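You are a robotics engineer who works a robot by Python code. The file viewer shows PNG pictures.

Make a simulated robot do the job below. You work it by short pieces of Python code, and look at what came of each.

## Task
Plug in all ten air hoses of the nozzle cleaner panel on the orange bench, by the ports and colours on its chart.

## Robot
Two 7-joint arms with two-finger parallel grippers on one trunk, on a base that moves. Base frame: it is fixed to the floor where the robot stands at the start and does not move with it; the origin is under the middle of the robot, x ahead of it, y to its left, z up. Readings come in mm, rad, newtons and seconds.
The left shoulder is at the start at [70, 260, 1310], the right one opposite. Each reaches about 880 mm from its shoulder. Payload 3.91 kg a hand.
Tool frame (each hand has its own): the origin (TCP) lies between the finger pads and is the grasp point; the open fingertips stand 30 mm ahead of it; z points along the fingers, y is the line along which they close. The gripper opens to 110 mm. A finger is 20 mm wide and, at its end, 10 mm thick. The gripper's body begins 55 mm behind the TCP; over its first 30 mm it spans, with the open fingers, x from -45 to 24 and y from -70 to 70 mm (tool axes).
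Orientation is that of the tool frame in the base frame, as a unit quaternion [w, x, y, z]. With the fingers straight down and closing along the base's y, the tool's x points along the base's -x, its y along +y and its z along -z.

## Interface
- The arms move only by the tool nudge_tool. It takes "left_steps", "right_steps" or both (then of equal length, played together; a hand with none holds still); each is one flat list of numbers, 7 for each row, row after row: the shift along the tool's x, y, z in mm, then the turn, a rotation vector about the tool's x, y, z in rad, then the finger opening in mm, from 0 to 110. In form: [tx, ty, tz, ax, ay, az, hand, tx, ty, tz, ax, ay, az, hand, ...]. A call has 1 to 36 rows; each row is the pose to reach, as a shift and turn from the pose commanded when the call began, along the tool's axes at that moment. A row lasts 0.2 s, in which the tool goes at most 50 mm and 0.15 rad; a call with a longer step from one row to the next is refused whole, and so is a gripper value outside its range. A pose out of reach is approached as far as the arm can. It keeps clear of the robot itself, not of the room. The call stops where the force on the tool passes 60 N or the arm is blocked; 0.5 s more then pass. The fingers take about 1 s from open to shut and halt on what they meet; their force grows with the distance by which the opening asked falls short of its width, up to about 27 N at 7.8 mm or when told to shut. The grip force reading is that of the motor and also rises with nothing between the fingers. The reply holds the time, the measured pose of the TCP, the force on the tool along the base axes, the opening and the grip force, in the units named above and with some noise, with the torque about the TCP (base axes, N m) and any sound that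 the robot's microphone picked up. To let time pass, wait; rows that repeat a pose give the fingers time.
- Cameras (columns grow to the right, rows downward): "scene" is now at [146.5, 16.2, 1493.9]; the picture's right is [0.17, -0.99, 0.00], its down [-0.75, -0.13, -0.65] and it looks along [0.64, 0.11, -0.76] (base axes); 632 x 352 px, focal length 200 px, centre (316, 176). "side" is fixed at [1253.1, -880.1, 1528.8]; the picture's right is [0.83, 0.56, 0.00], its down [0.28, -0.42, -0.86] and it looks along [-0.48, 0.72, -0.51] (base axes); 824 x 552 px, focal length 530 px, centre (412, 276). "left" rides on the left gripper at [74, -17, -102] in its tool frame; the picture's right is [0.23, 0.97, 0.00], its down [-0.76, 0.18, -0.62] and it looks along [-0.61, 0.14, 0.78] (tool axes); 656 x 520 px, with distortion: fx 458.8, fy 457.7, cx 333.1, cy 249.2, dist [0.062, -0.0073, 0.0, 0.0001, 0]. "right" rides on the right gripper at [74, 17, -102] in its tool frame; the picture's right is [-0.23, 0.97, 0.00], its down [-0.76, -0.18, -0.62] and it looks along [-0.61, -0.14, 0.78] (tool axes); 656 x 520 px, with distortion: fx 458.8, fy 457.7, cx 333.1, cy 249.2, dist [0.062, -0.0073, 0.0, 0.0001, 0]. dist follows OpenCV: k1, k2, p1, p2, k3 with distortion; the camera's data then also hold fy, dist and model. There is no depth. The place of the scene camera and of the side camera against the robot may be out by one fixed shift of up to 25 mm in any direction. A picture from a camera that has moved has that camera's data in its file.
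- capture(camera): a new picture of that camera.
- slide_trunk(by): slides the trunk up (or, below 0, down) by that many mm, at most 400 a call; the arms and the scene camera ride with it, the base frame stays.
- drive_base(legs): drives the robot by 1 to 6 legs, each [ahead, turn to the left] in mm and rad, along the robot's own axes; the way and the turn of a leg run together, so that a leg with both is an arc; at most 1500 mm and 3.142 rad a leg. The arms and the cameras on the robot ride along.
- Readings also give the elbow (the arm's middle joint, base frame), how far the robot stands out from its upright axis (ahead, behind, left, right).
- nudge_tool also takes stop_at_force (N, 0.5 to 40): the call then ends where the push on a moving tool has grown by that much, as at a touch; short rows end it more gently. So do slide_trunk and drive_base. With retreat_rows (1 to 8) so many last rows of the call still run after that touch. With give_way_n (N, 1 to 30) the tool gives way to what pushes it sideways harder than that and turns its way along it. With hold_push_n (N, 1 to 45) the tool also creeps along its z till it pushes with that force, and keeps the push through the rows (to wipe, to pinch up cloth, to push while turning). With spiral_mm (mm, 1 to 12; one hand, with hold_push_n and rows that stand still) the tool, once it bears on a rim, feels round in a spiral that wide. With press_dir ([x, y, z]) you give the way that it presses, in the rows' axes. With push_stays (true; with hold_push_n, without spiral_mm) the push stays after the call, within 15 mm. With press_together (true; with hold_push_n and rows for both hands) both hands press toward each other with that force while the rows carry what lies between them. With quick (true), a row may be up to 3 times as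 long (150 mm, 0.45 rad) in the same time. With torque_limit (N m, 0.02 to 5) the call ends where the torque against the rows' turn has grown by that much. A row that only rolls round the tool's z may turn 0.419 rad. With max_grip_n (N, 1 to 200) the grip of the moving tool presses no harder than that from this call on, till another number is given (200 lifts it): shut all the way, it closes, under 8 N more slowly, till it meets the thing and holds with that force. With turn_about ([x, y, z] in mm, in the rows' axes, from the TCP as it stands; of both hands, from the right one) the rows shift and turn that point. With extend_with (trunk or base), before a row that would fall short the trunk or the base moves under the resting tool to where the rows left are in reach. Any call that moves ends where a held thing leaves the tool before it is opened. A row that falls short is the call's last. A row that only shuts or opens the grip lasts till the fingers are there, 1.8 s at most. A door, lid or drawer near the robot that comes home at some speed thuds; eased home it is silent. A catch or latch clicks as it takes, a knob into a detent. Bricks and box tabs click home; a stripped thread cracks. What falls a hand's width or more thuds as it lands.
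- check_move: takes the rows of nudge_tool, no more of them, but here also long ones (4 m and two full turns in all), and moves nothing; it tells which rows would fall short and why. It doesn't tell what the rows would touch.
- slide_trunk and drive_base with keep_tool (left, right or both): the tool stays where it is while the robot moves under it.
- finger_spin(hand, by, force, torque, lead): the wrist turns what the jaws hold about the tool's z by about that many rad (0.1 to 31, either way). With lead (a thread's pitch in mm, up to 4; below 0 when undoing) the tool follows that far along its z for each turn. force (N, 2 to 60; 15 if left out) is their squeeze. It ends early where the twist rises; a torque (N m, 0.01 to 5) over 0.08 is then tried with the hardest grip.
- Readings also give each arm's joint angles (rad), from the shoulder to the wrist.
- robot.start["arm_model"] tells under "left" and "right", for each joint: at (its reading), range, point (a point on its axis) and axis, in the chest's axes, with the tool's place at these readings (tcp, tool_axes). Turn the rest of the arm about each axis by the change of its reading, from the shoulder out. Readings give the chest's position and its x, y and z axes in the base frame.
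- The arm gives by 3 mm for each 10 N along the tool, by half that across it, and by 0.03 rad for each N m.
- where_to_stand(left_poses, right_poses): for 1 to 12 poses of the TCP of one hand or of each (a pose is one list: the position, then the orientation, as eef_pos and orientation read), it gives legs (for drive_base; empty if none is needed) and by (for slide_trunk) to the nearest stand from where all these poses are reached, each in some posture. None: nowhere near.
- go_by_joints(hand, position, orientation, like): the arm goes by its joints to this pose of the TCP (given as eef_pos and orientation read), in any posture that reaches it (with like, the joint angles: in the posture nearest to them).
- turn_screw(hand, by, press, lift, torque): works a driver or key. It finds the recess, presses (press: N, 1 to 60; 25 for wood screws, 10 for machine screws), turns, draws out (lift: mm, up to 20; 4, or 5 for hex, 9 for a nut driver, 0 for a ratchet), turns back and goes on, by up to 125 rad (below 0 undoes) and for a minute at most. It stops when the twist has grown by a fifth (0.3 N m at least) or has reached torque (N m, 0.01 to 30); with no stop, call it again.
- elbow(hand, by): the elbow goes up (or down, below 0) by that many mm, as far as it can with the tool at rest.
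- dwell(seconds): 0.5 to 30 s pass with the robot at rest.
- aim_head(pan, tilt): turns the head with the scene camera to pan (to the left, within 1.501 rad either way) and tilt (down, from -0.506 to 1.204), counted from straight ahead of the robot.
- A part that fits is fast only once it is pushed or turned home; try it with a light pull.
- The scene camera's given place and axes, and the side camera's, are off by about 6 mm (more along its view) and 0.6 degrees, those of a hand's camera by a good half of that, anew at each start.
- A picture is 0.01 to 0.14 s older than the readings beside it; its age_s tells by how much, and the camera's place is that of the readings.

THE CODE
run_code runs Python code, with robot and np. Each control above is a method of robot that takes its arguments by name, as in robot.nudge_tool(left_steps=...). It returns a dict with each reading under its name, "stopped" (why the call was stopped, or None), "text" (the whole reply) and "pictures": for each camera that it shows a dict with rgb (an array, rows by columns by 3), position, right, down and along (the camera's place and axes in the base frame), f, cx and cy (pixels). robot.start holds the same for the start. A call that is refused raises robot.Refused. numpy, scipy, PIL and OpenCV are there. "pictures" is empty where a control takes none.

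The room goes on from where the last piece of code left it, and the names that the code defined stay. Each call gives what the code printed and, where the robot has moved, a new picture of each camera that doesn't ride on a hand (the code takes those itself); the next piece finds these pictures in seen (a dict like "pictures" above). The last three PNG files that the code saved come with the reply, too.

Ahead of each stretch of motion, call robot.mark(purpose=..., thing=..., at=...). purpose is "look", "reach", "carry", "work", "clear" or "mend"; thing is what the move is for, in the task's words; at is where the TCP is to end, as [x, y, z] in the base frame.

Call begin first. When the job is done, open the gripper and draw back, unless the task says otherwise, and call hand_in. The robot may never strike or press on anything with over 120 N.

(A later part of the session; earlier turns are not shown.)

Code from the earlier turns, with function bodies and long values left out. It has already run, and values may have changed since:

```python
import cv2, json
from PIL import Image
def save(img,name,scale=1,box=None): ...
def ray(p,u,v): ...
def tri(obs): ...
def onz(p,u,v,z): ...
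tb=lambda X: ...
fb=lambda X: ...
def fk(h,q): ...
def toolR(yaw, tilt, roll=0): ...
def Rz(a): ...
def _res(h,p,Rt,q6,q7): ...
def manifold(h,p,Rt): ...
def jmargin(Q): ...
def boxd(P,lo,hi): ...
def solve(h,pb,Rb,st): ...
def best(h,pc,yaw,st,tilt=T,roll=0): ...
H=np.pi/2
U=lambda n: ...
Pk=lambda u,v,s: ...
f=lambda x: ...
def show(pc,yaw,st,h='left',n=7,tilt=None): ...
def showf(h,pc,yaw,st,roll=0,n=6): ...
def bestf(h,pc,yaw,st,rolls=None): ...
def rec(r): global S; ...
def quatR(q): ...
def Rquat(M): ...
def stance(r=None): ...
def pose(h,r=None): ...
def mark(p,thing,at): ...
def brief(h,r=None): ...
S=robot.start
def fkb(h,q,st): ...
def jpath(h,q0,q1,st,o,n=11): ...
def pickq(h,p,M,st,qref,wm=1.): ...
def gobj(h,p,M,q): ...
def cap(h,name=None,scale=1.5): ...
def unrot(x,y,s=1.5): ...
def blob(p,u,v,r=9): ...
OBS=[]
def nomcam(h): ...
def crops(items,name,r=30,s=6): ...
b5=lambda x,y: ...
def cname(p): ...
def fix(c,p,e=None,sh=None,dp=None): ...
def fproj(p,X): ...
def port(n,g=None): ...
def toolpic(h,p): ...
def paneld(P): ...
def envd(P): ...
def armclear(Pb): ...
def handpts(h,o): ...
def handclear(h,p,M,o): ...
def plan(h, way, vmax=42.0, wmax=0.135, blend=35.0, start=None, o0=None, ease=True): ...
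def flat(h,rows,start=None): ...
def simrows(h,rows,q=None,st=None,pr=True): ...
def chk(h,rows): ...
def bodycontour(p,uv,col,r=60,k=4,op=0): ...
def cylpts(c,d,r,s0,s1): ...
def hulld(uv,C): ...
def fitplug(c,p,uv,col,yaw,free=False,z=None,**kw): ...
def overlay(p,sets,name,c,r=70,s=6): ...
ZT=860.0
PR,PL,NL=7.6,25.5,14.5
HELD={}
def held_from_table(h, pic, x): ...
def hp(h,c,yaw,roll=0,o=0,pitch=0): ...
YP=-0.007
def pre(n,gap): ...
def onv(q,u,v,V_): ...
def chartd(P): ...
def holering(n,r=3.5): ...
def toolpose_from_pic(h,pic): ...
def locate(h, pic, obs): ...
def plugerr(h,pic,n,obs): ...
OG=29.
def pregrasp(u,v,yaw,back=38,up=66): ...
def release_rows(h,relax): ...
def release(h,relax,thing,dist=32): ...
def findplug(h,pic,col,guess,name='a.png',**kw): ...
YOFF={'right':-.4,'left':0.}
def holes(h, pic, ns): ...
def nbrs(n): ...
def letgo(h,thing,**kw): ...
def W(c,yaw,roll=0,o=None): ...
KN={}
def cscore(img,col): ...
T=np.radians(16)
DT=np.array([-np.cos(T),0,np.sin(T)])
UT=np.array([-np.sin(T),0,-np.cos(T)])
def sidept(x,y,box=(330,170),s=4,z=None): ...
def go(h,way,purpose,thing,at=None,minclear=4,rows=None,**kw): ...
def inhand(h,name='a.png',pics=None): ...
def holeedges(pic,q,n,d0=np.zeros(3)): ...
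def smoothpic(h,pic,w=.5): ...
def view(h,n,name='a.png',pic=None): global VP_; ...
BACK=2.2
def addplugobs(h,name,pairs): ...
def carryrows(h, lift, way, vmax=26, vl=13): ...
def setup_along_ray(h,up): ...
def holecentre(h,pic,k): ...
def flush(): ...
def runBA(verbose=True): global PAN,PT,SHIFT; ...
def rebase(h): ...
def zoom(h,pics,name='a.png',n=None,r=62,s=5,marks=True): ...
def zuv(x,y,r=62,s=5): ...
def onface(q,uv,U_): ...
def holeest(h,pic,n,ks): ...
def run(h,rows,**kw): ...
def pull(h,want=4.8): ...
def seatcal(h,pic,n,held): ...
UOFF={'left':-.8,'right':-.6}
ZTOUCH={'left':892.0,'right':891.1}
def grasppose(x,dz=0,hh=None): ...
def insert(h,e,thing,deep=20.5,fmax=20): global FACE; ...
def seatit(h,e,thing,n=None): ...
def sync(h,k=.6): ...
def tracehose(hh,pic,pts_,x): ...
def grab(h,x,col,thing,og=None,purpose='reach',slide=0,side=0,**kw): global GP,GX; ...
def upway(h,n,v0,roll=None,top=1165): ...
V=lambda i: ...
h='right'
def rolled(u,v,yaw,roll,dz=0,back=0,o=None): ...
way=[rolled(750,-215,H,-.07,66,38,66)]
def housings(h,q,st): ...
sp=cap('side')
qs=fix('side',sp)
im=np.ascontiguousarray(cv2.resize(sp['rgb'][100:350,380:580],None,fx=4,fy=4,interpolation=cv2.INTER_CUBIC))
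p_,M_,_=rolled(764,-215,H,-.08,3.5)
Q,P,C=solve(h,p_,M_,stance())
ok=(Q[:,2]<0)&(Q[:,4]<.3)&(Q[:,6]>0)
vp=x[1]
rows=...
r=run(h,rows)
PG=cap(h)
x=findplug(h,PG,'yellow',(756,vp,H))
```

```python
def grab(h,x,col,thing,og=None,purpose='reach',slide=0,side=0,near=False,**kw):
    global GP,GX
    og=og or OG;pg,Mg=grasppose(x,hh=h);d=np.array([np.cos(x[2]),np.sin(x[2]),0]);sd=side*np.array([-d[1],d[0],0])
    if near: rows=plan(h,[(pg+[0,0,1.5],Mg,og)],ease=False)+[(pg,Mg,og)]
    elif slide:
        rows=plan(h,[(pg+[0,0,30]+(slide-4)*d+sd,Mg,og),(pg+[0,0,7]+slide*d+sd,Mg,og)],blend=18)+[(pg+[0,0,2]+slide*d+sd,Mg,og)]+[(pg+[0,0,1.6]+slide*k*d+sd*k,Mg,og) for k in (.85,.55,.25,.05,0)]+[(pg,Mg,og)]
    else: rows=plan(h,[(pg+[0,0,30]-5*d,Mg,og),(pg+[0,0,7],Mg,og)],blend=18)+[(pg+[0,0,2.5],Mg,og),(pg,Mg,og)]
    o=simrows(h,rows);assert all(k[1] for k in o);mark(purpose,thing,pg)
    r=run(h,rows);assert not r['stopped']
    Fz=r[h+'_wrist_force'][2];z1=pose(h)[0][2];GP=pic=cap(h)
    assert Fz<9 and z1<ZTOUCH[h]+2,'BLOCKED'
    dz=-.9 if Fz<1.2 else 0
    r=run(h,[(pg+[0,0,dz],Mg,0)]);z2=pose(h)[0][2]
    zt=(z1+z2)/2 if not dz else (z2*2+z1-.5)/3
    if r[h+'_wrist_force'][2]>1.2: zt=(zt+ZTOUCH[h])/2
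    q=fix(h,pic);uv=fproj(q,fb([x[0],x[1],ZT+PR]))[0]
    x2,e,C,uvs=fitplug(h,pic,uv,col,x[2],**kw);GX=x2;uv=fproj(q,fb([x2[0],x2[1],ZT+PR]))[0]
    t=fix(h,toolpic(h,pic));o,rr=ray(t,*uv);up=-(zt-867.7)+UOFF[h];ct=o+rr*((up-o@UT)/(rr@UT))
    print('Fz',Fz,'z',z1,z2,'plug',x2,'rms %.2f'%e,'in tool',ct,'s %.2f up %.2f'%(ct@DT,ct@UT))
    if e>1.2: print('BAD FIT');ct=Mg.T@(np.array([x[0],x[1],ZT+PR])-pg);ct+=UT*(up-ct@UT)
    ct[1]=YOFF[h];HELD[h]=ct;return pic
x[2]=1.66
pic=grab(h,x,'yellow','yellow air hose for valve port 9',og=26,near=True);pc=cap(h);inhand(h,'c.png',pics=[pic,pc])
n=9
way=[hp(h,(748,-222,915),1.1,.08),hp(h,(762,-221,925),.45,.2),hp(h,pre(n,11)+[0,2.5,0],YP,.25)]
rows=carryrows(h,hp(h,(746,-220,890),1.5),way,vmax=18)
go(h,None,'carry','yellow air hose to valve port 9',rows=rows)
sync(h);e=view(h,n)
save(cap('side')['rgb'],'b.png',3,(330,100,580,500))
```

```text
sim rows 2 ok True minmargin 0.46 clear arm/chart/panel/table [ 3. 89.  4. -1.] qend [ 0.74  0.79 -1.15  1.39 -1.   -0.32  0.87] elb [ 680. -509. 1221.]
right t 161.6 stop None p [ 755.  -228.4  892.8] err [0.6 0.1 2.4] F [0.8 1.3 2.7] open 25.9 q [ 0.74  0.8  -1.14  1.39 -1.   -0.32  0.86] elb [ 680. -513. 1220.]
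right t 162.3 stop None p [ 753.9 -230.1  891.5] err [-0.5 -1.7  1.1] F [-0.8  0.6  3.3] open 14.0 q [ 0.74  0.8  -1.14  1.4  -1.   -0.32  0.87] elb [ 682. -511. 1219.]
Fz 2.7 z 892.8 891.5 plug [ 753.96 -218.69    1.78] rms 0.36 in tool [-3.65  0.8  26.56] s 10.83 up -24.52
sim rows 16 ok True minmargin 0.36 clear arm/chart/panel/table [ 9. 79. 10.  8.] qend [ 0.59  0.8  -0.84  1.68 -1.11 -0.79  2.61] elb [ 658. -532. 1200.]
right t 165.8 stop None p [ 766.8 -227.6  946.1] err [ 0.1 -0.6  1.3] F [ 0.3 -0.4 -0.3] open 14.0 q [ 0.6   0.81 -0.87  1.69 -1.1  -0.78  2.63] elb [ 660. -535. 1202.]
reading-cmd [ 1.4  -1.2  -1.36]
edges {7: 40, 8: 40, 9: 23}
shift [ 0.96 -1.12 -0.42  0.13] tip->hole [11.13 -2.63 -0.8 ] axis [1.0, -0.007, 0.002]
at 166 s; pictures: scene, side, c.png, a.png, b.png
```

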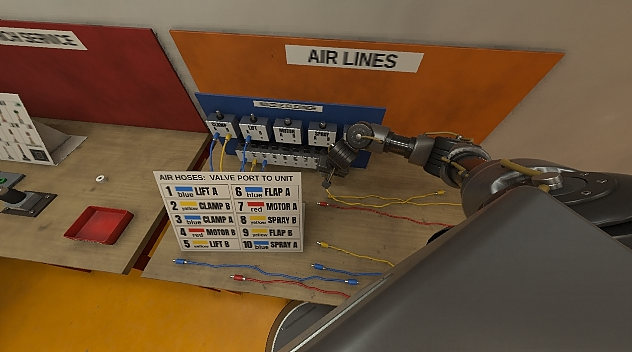

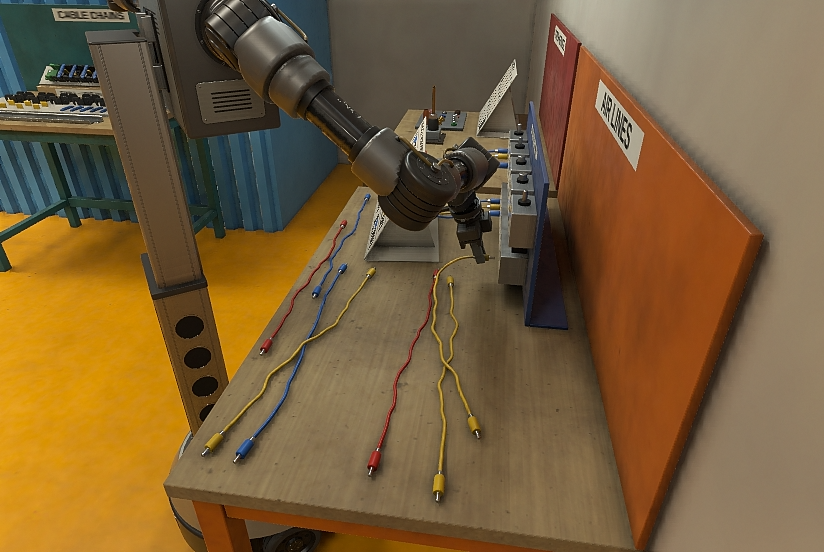

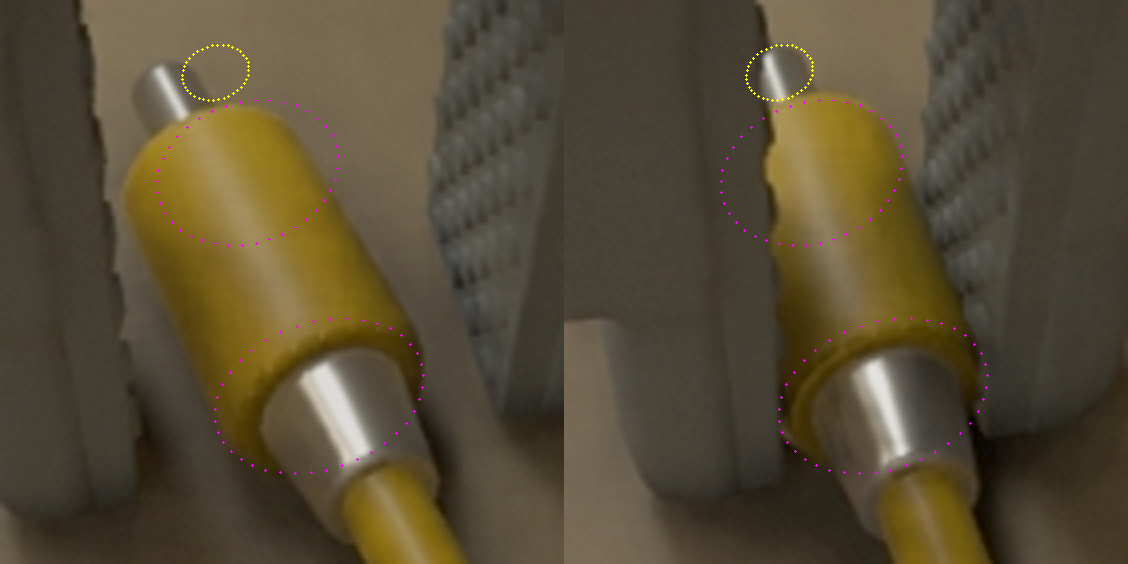

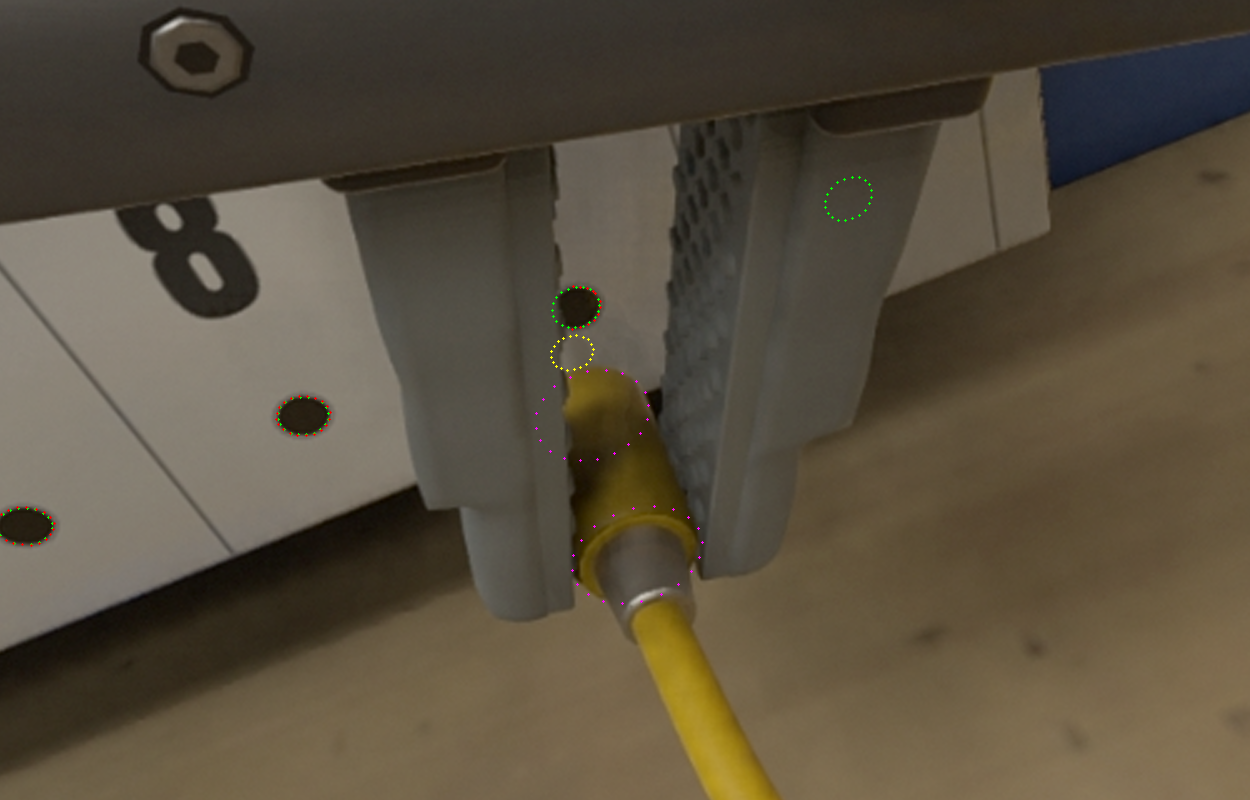

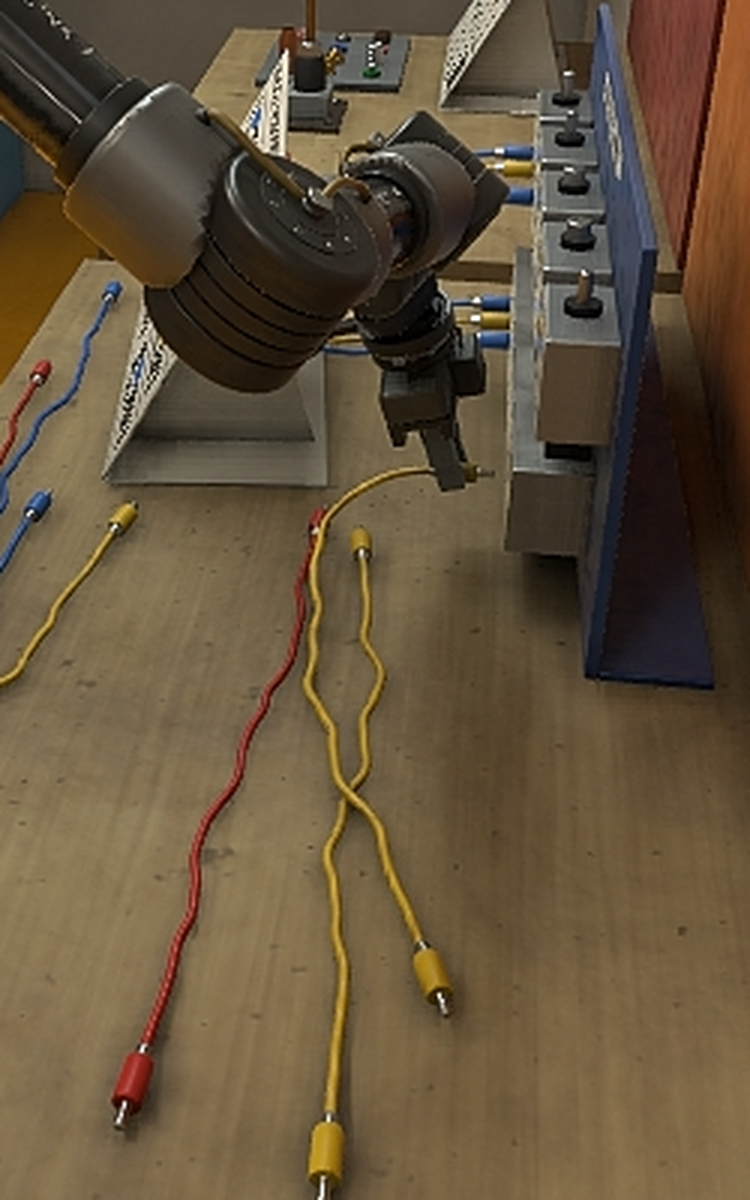

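```python
ok=seatit(h,e+[0,0,.4],'plug yellow air hose into valve port 9',n)
save(cap('side')['rgb'],'b.png',6,(400,220,530,370));save(cap('scene')['rgb'],'c.png',8,(290,150,420,230));pic=cap(h,'r.png')
```

```text
right t 168.3 stop None p [ 783.8 -231.   943.7] err [-1.  -0.9 -1.7] F [-3.7 -1.3  2.2] open 14.0 q [ 0.61  0.81 -0.86  1.64 -1.08 -0.75  2.57] elb [ 662. -535. 1205.]
depth [ 5.97 -0.93 -1.68]
right t 169.7 stop None p [ 790.9 -232.6  945.9] err [-7.5 -2.3  0.5] F [-15.2  -2.4   2.5] open 13.8 q [ 0.62  0.81 -0.85  1.59 -1.08 -0.71  2.53] elb [ 664. -530. 1207.]
{'heard': 'snap'}
depth [12.99 -2.48  0.52] heard snap
right t 170.3 stop None p [ 790.5 -232.3  945.5] err [ 3.9 -2.2  0.1] F [ 4.4  0.4 -1. ] open 13.8 q [ 0.61  0.81 -0.85  1.63 -1.07 -0.74  2.56] elb [ 664. -532. 1209.]
pull 4.4 N, moved -0.3 mm
HOLDS
9 [7, 8, 10] shift [ 1.19 -2.48 -0.18] hole-held: s 15.04 up -0.63 y 0.16
9 [7, 8, 10] shift [ 0. -0. -0.] hole-held: s 13.83 up -1.06 y 2.60
at 170 s; pictures: scene, side, b.png, c.png, r.png
```

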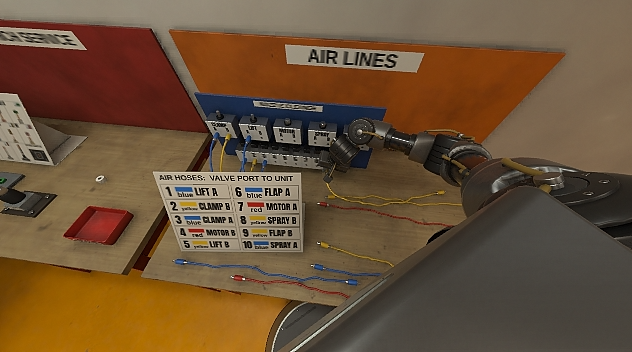

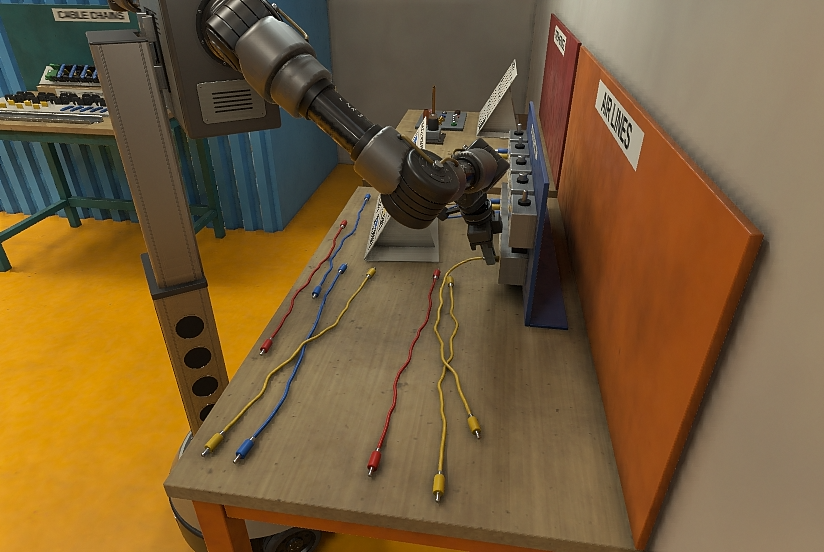

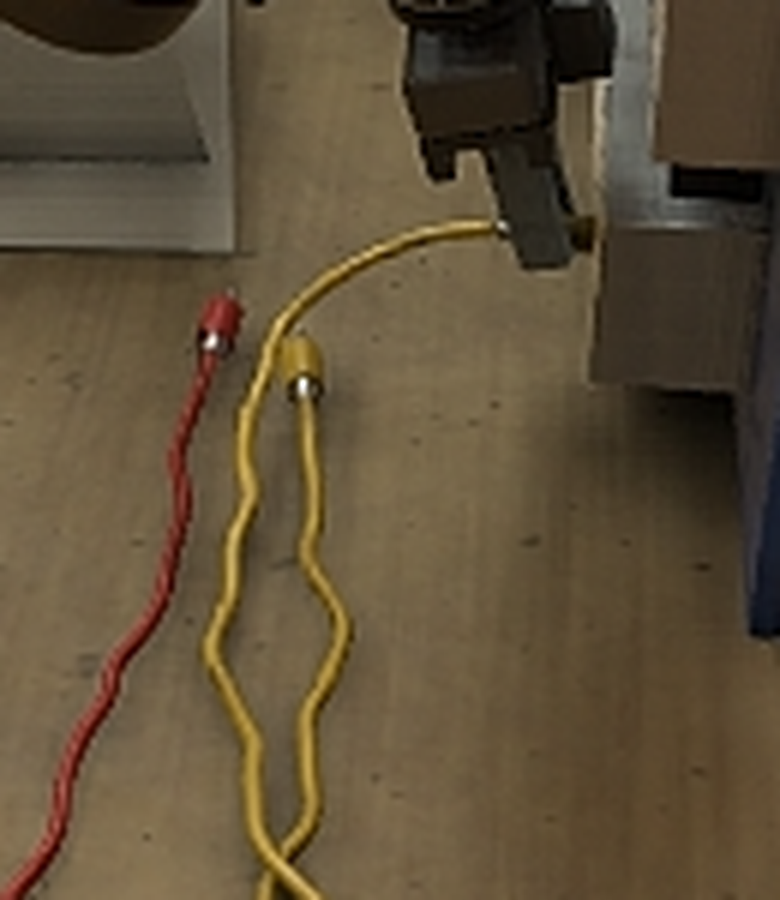

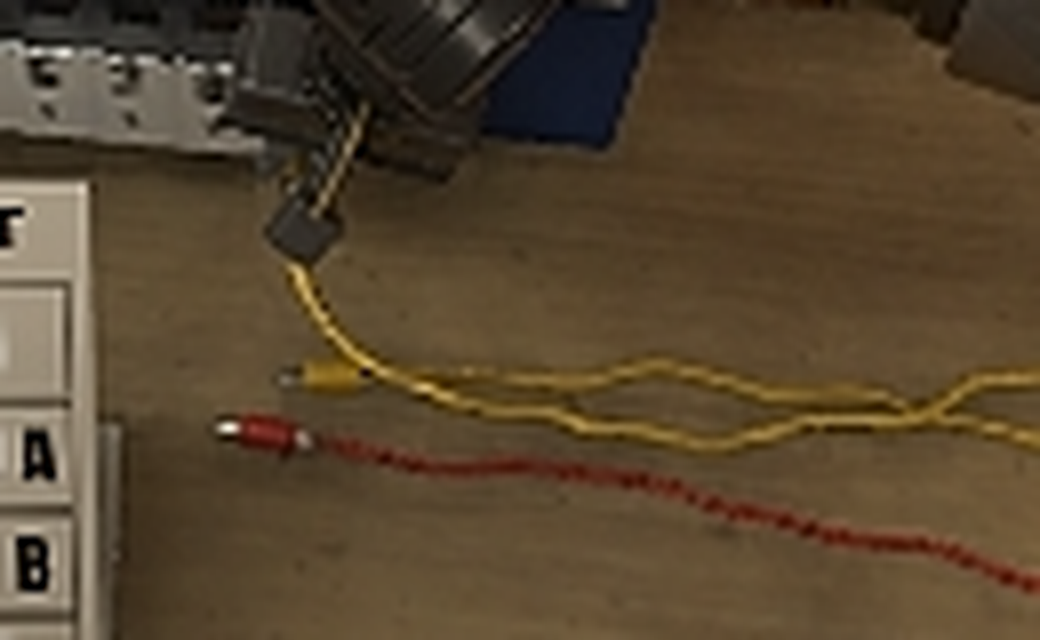

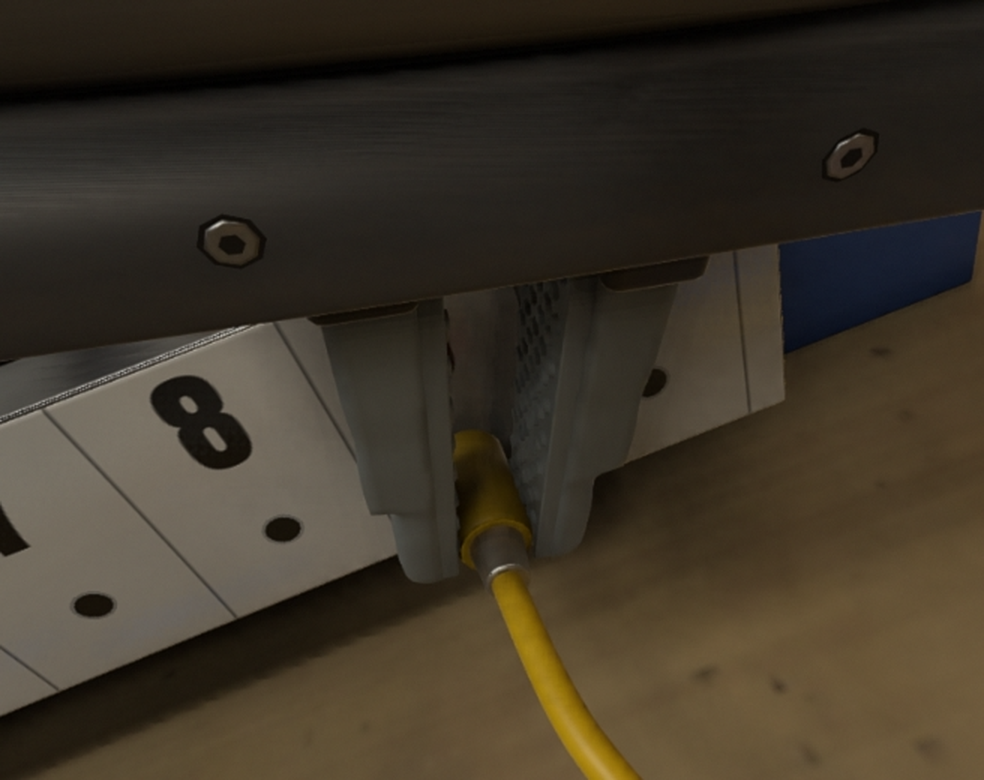

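```python
letgo(h,'yellow air hose in valve port 9');sync(h)
x=KN['yel3 L'].copy();x[2]=1.66
pg,Mg=grasppose(x);d=np.array([np.cos(x[2]),np.sin(x[2]),0])
go(h,[W((745,-222,955),.7,.12),(pg+[0,0,50]+26*d,Mg,23)],'reach','yellow air hose for valve port 8',at=pg);sync(h)
PG=cap(h);x2=findplug(h,PG,'yellow',KN['yel3 L'])
save(cap('side')['rgb'],'b.png',6,(400,220,530,370))
```

```text
right t 172.2 stop None p [ 780.7 -239.2  973.2] err [ 0.6 -1.4 -2. ] F [-0.2 -0.5  0.2] open 26.7 q [ 0.64  0.85 -0.82  1.72 -1.2  -0.74  2.68] elb [ 669. -540. 1215.]
sim rows 14 ok True minmargin 0.20 clear arm/chart/panel/table [54. 88. 17. 49.] qend [ 0.7   0.87 -1.05  1.73 -1.15 -0.43  1.1 ] elb [ 677. -542. 1228.]
right t 175.7 stop None p [ 705.  -236.4  941. ] err [-0.6  1.3  0.6] F [-0.1  0.6 -0.1] open 23.8 q [ 0.69  0.87 -1.04  1.72 -1.16 -0.43  1.1 ] elb [ 674. -542. 1227.]
plug [ 708.16 -241.96    1.3 ] rms 16.33
at 176 s; pictures: scene, side, a.png, b.png
```

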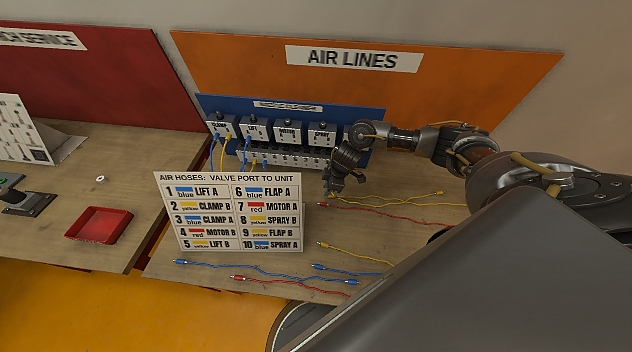

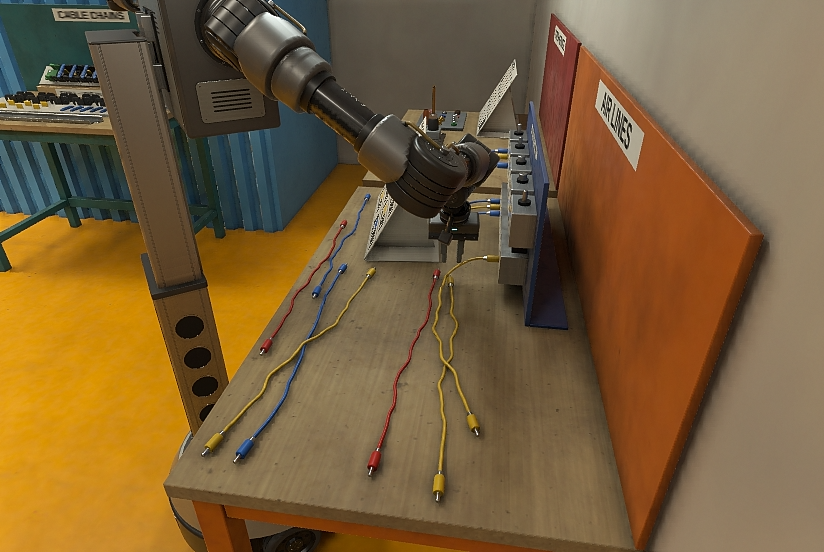

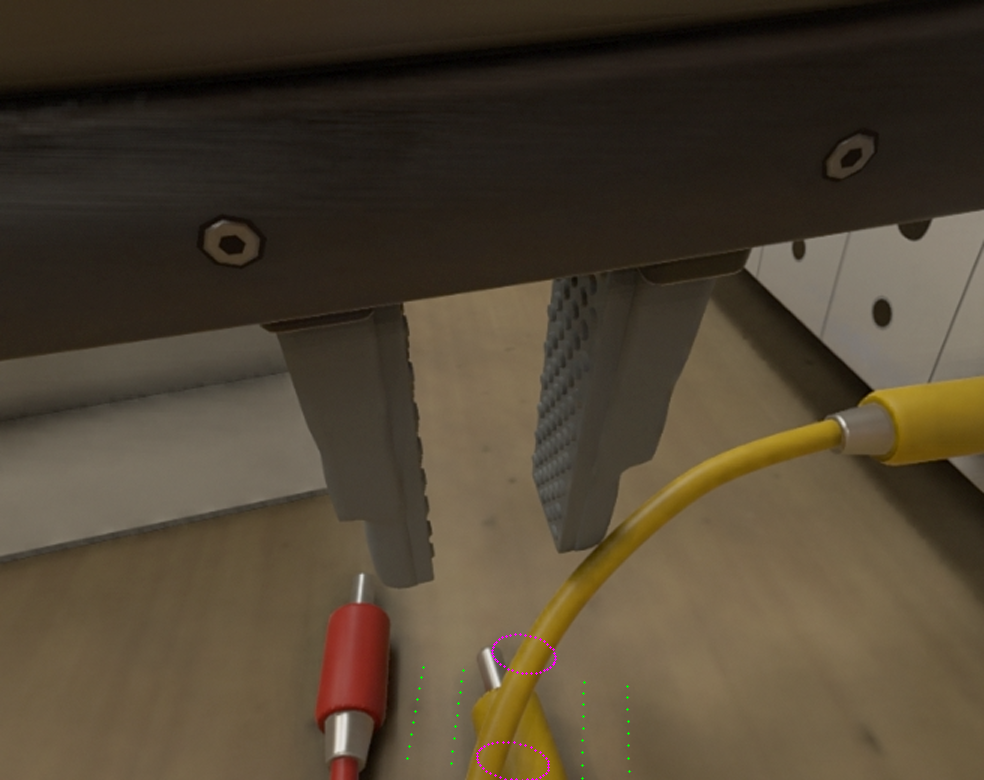

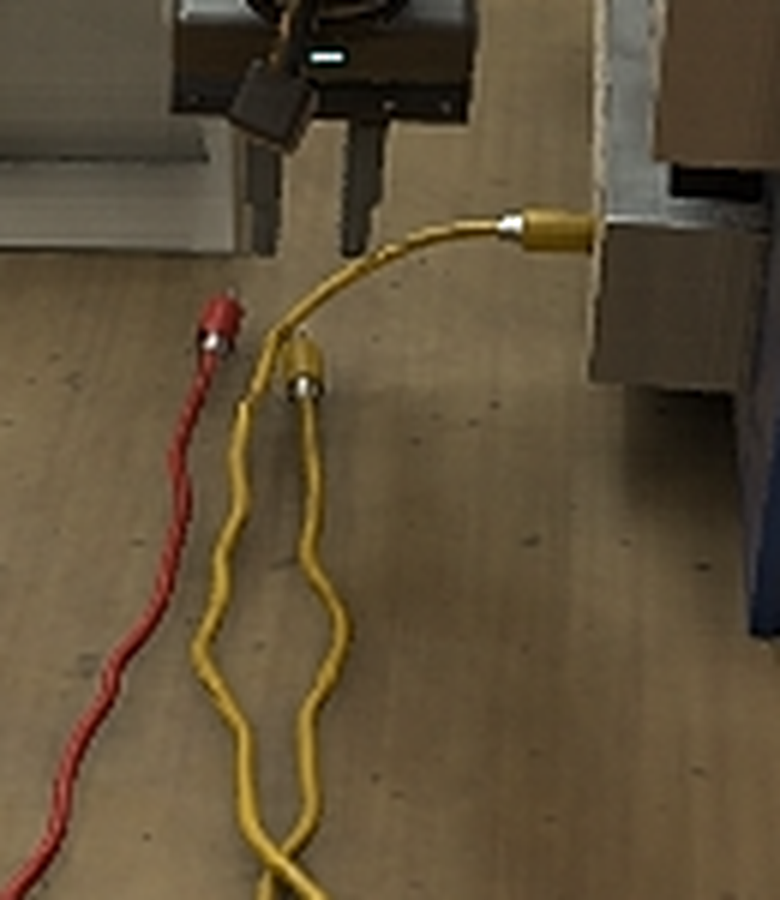

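```python
q=fix(h,PG);print('tip',tb(onz(q,*unrot(487,653),868)),'model tip',KN['yel3 L'][:2]+27*np.array([np.cos(1.73),np.sin(1.73)]))
print(fitplug(h,PG,unrot(355,668),'red',1.5)[0])
sp=cap('side');qs=fix('side',sp)
sidecurve=np.array([(495,226),(440,231),(385,254),(330,287),(285,328),(262,370),(243,410),(240,490)],float)
sc_=np.c_[400+sidecurve[:,0]/6-.42,220+sidecurve[:,1]/6-.42];tt=np.linspace(0,len(sc_)-1,200);sc_=np.c_[np.interp(tt,range(len(sc_)),sc_[:,0]),np.interp(tt,range(len(sc_)),sc_[:,1])]
for a,b in [(825,436),(740,460),(660,510),(590,575),(540,645),(505,720),(485,775)]:
    c=[tri([(q,*unrot(a,b)),(qs,*s_)]) for s_ in sc_];X,e_=min(c,key=lambda k:sum(k[1]));print(tb(X).round(),e_)
```

```text
tip [ 702.9  -228.16  868.  ] model tip [ 702.85 -228.21]
[ 670.9  -226.05    1.52]
[ 778. -224.  920.] [0.0, 0.0]
[ 760. -225.  917.] [0.0, 0.0]
[ 742. -230.  911.] [0.1, 0.1]
[ 725. -238.  903.] [0.1, 0.1]
[ 713. -248.  897.] [0.1, 0.1]
[ 704. -259.  892.] [0.1, 0.1]
[ 699. -267.  889.] [0.0, 0.0]
at 176 s; pictures: none, as the robot has not moved
```

```python
x=np.array([707.1,-254.9,1.64]);pg,Mg=grasppose(x);d=np.array([np.cos(x[2]),np.sin(x[2]),0])
rows=plan(h,[(pg+[0,0,28]+44*d,Mg,23),(pg+[0,0,7]+47*d,Mg,23)],blend=14,vmax=25)+[(pg+[0,0,2.8]+k*d,Mg,23) for k in (46,40,32,24,16,9,3,0)]
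simrows(h,rows);mark('reach','yellow air hose for valve port 8',pg)
r=run(h,rows);PG=cap(h);x2=findplug(h,PG,'yellow',x)
save(cap('side')['rgb'],'b.png',6,(400,220,530,370))
```

```text
sim rows 12 ok True minmargin 0.33 clear arm/chart/panel/table [39. 53. 52.  2.] qend [ 0.6   0.89 -1.06  1.63 -0.99 -0.42  0.95] elb [ 660. -558. 1215.]
right t 178.5 stop None p [ 706.9 -264.2  892.7] err [-0.8 -0.6 -0.5] F [-0.5  1.5  0.3] open 23.7 q [ 0.59  0.89 -1.05  1.63 -1.   -0.43  0.95] elb [ 660. -558. 1214.]
plug [ 706.17 -257.46    1.7 ] rms 0.54
at 179 s; pictures: scene, side, a.png, b.png
```

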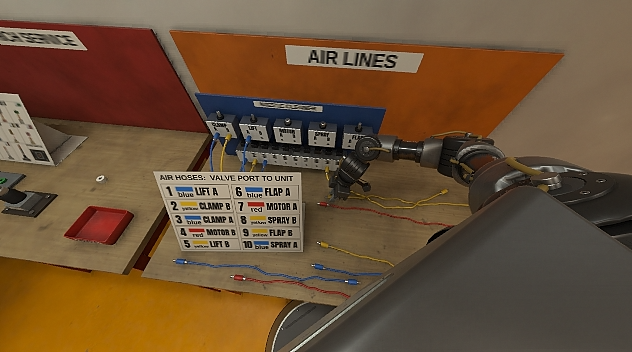

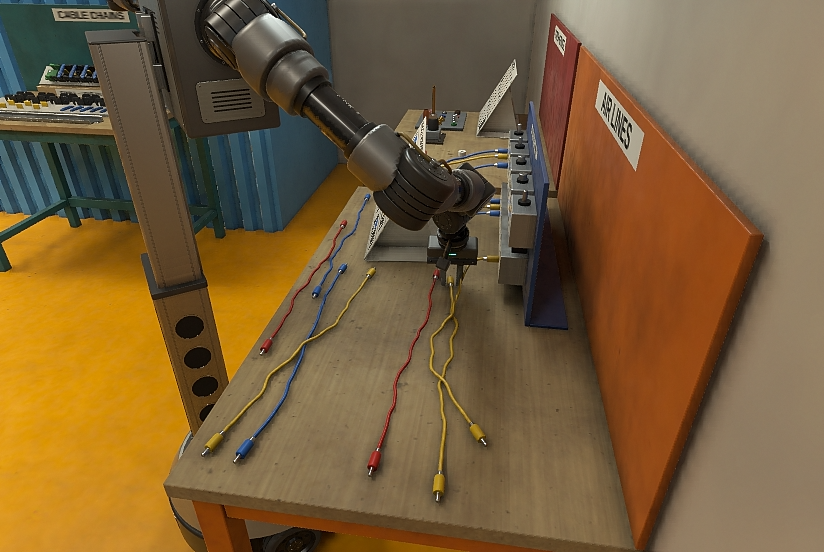

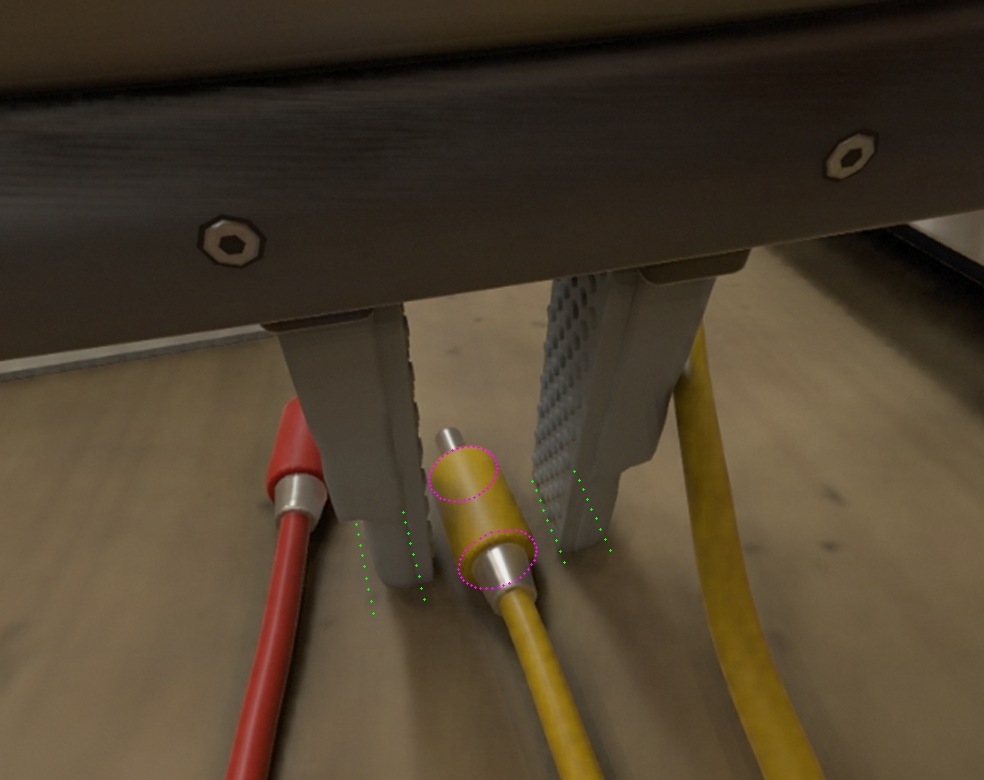

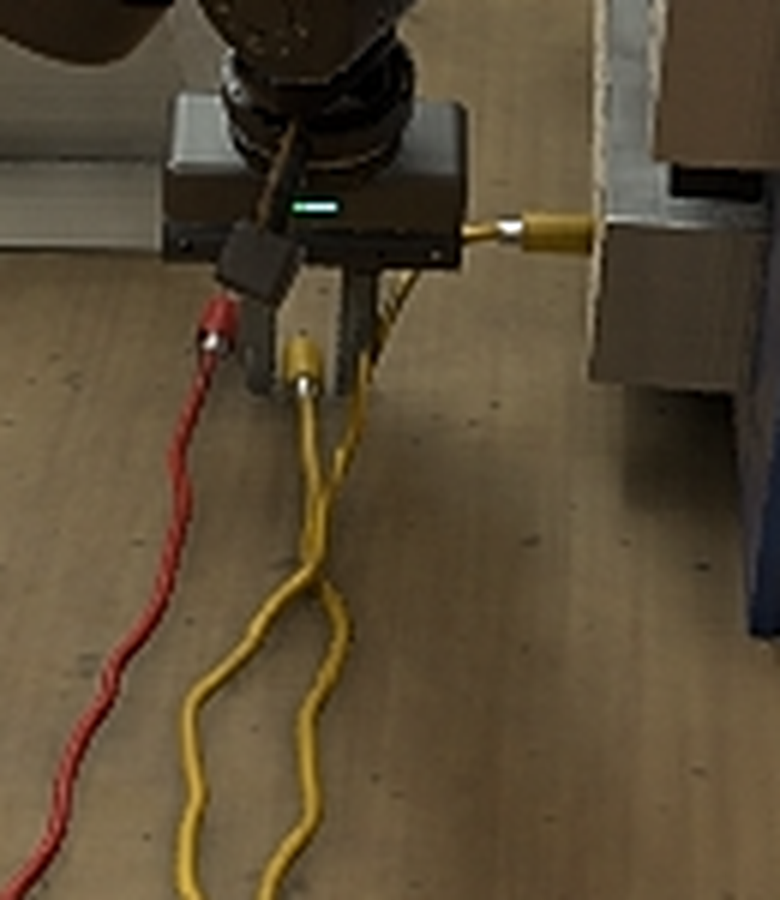

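```python
x=np.array([x2[0]+.5,x2[1]+.7,1.66])
pic=grab(h,x,'yellow','yellow air hose for valve port 8',og=23.5,near=True);pc=cap(h);inhand(h,'c.png',pics=[pic,pc])
n=8
way=[hp(h,(715,-195,905),1.25,.05),hp(h,(752,-177,925),.45,.2),hp(h,pre(n,11)+[0,2.5,0],YP,.27)]
rows=carryrows(h,hp(h,(704,-228,880),1.6),way,vmax=18)
go(h,None,'carry','yellow air hose to valve port 8',rows=rows)
sync(h);e=view(h,n)
save(cap('side')['rgb'],'b.png',3,(330,100,580,500))
```

```text
sim rows 2 ok True minmargin 0.47 clear arm/chart/panel/table [ 37. 102.  51.  -1.] qend [ 0.59  0.89 -1.05  1.62 -0.99 -0.41  0.92] elb [ 659. -558. 1214.]
right t 179.1 stop None p [ 706.4 -266.3  892.3] err [-1.  -0.9  1.9] F [ 0.   0.8 -0.1] open 23.7 q [ 0.59  0.89 -1.05  1.62 -0.99 -0.42  0.93] elb [ 659. -561. 1214.]
right t 179.8 stop None p [ 706.  -266.4  892.1] err [-1.5 -0.9  2.6] F [-2.3  0.2  5.7] open 14.0 q [ 0.59  0.89 -1.05  1.62 -0.99 -0.42  0.93] elb [ 657. -558. 1214.]
Fz -0.1 z 892.3 892.1 plug [ 706.16 -256.88    1.71] rms 0.61 in tool [-2.79 -0.32 26.23] s 9.91 up -24.45
sim rows 17 ok True minmargin 0.30 clear arm/chart/panel/table [40. 55. 28.  3.] qend [ 0.6   0.68 -0.77  1.59 -1.14 -0.84  2.56] elb [ 651. -493. 1180.]
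right t 183.8 stop None p [ 767.5 -184.5  946.4] err [-0.4 -0.8  1.8] F [ 0.6 -0.5  0.2] open 14.0 q [ 0.61  0.69 -0.79  1.6  -1.14 -0.84  2.57] elb [ 654. -494. 1184.]
reading-cmd [-0.19 -1.26 -1.34]
edges {6: 40, 7: 40, 8: 25}
shift [-0.42 -1.22 -0.01  0.16] tip->hole [10.95 -2.48 -0.71] axis [1.0, -0.007, 0.0]
at 184 s; pictures: scene, side, c.png, a.png, b.png
```

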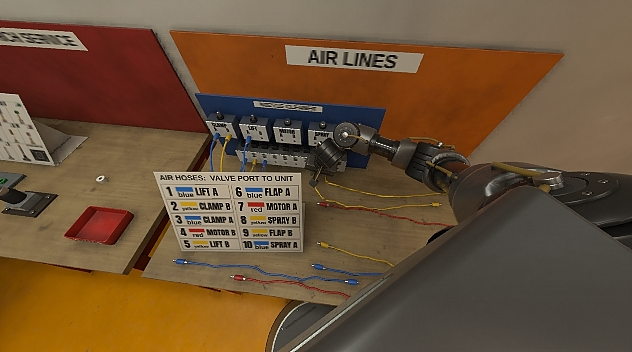

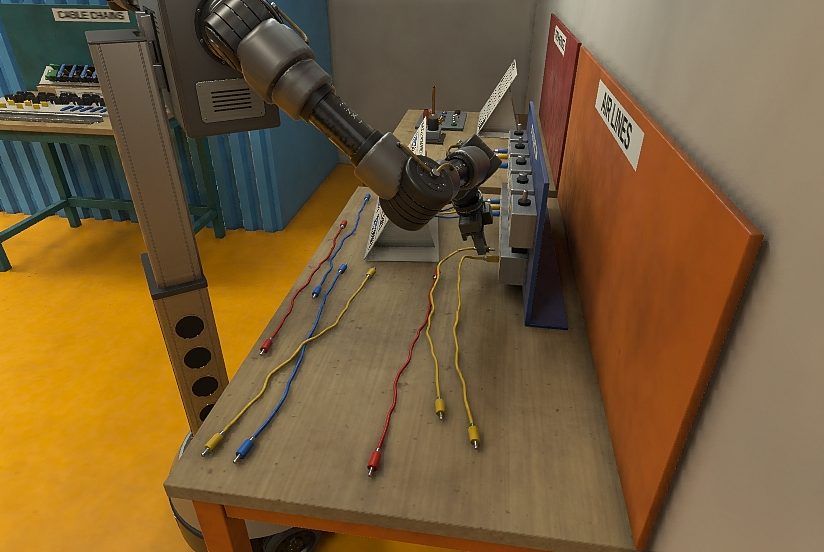

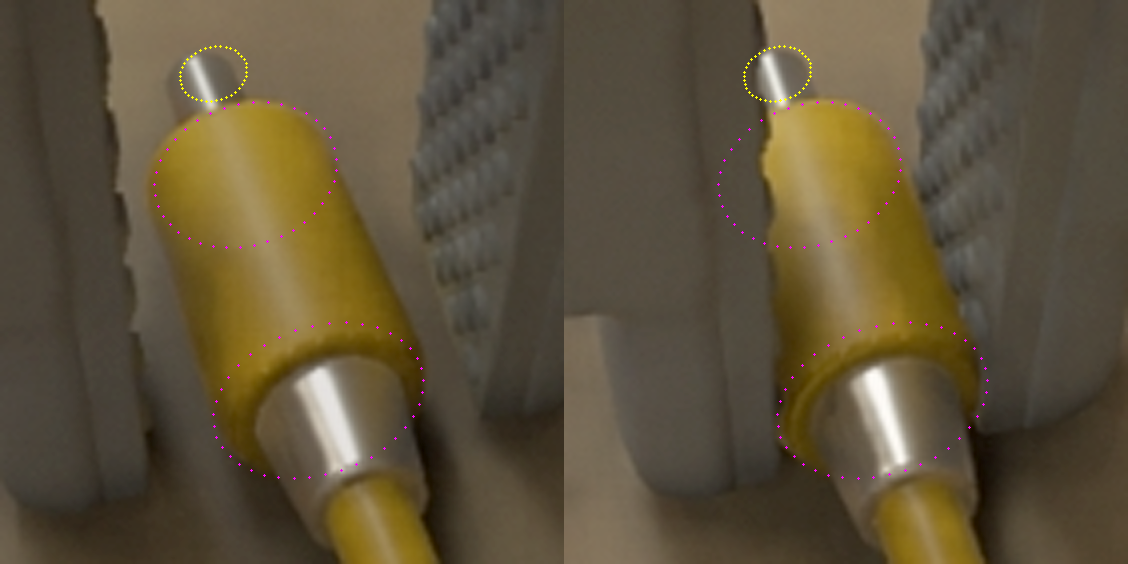

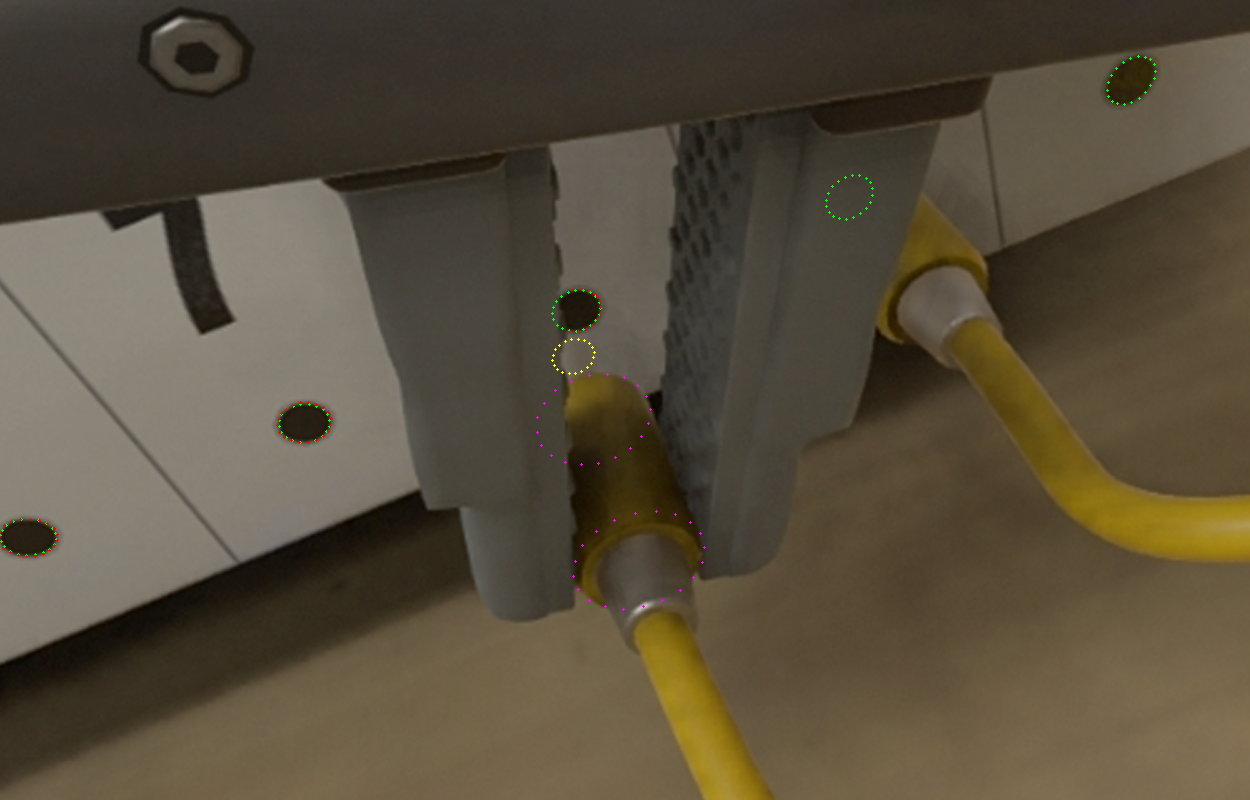

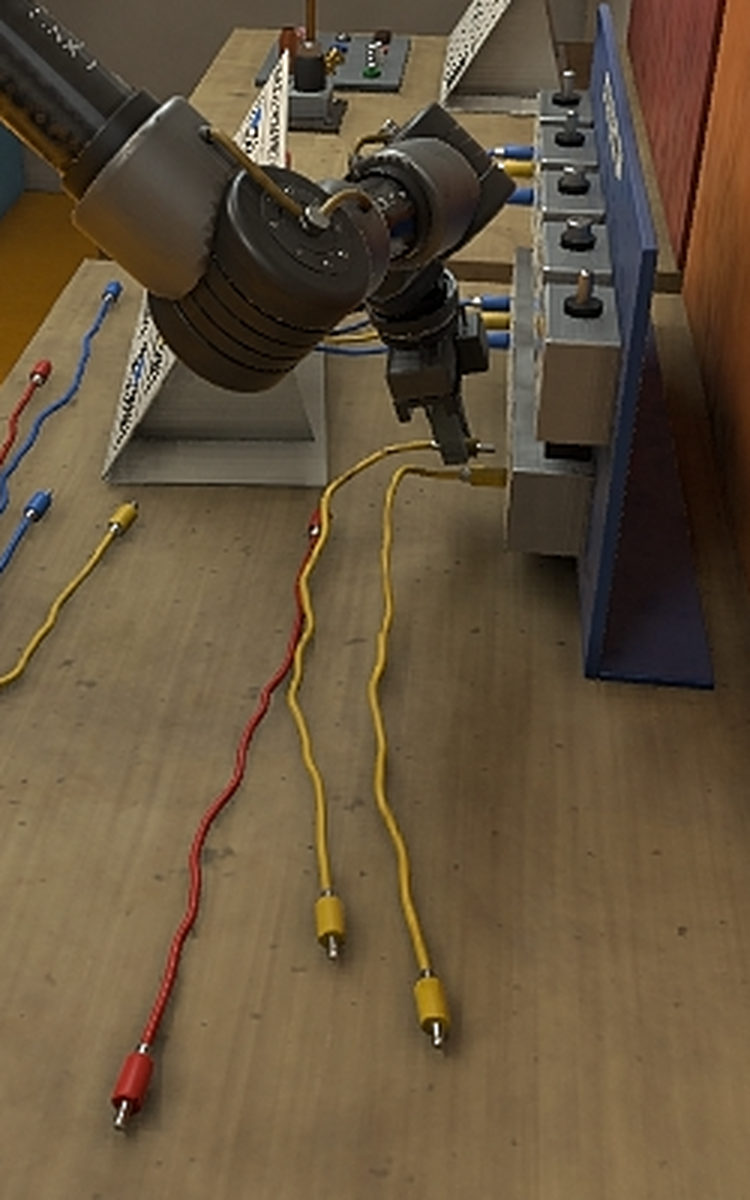

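```python
ok=seatit(h,e+[0,0,.4],'plug yellow air hose into valve port 8',n);assert ok
ZTOUCH['right']=891.6
letgo(h,'yellow air hose in valve port 8');sync(h)
x=np.array([670.9,-226.2,1.52]);pg,Mg=grasppose(x);d=np.array([np.cos(x[2]),np.sin(x[2]),0])
go(h,[W((735,-200,958),.7,.12),(pg+[0,0,58]+[-3,-8,0],Mg,24)],'reach','red air hose for valve port 7',at=pg);sync(h)
PG=cap(h);x2=findplug(h,PG,'red',x)
save(cap('side')['rgb'],'b.png',6,(400,220,530,370))
```

```text
right t 186.2 stop None p [ 785.  -188.1  944.7] err [-0.5 -1.3 -1. ] F [-3.4 -1.5  2.1] open 13.8 q [ 0.62  0.69 -0.79  1.54 -1.11 -0.81  2.52] elb [ 659. -496. 1185.]
depth [ 6.49 -1.35 -0.96]
right t 187.6 stop None p [ 791.7 -188.6  944.8] err [-7.3 -1.7 -0.9] F [-14.9  -3.8   2.3] open 13.8 q [ 0.64  0.69 -0.78  1.5  -1.11 -0.78  2.49] elb [ 663. -489. 1189.]
{'heard': 'snap'}
depth [13.21 -1.87 -0.86] heard snap
right t 188.3 stop None p [ 791.2 -188.5  944.3] err [ 3.8 -1.7 -1.4] F [4.7 0.1 1.4] open 13.8 q [ 0.62  0.69 -0.78  1.53 -1.1  -0.81  2.5 ] elb [ 661. -496. 1188.]
pull 4.7 N, moved -0.5 mm
HOLDS
8 [6, 7, 10] shift [ 0.66 -1.07  0.39] hole-held: s 14.65 up -0.95 y 0.20
8 [6, 7, 10] shift [ 0. -0.  0.] hole-held: s 13.98 up -1.60 y 1.12
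right t 190.3 stop None p [ 782.5 -197.   974.3] err [ 1.3 -2.  -1. ] F [0.3 0.3 0.3] open 27.0 q [ 0.64  0.72 -0.74  1.64 -1.25 -0.81  2.64] elb [ 664. -500. 1196.]
sim rows 13 ok True minmargin 0.12 clear arm/chart/panel/table [52. 61. 17. 57.] qend [ 0.58  0.86 -0.93  1.89 -1.23 -0.57  1.34] elb [ 658. -553. 1211.]
right t 193.4 stop None p [ 667.2 -241.8  949.2] err [-0.2  1.2  0.3] F [ 0.2  1.3 -0.5] open 24.9 q [ 0.68  0.9  -1.1   1.9  -1.14 -0.54  1.38] elb [ 671. -551. 1231.]
plug [ 669.41 -226.11    1.51] rms 0.37
at 193 s; pictures: scene, side, a.png, b.png
```

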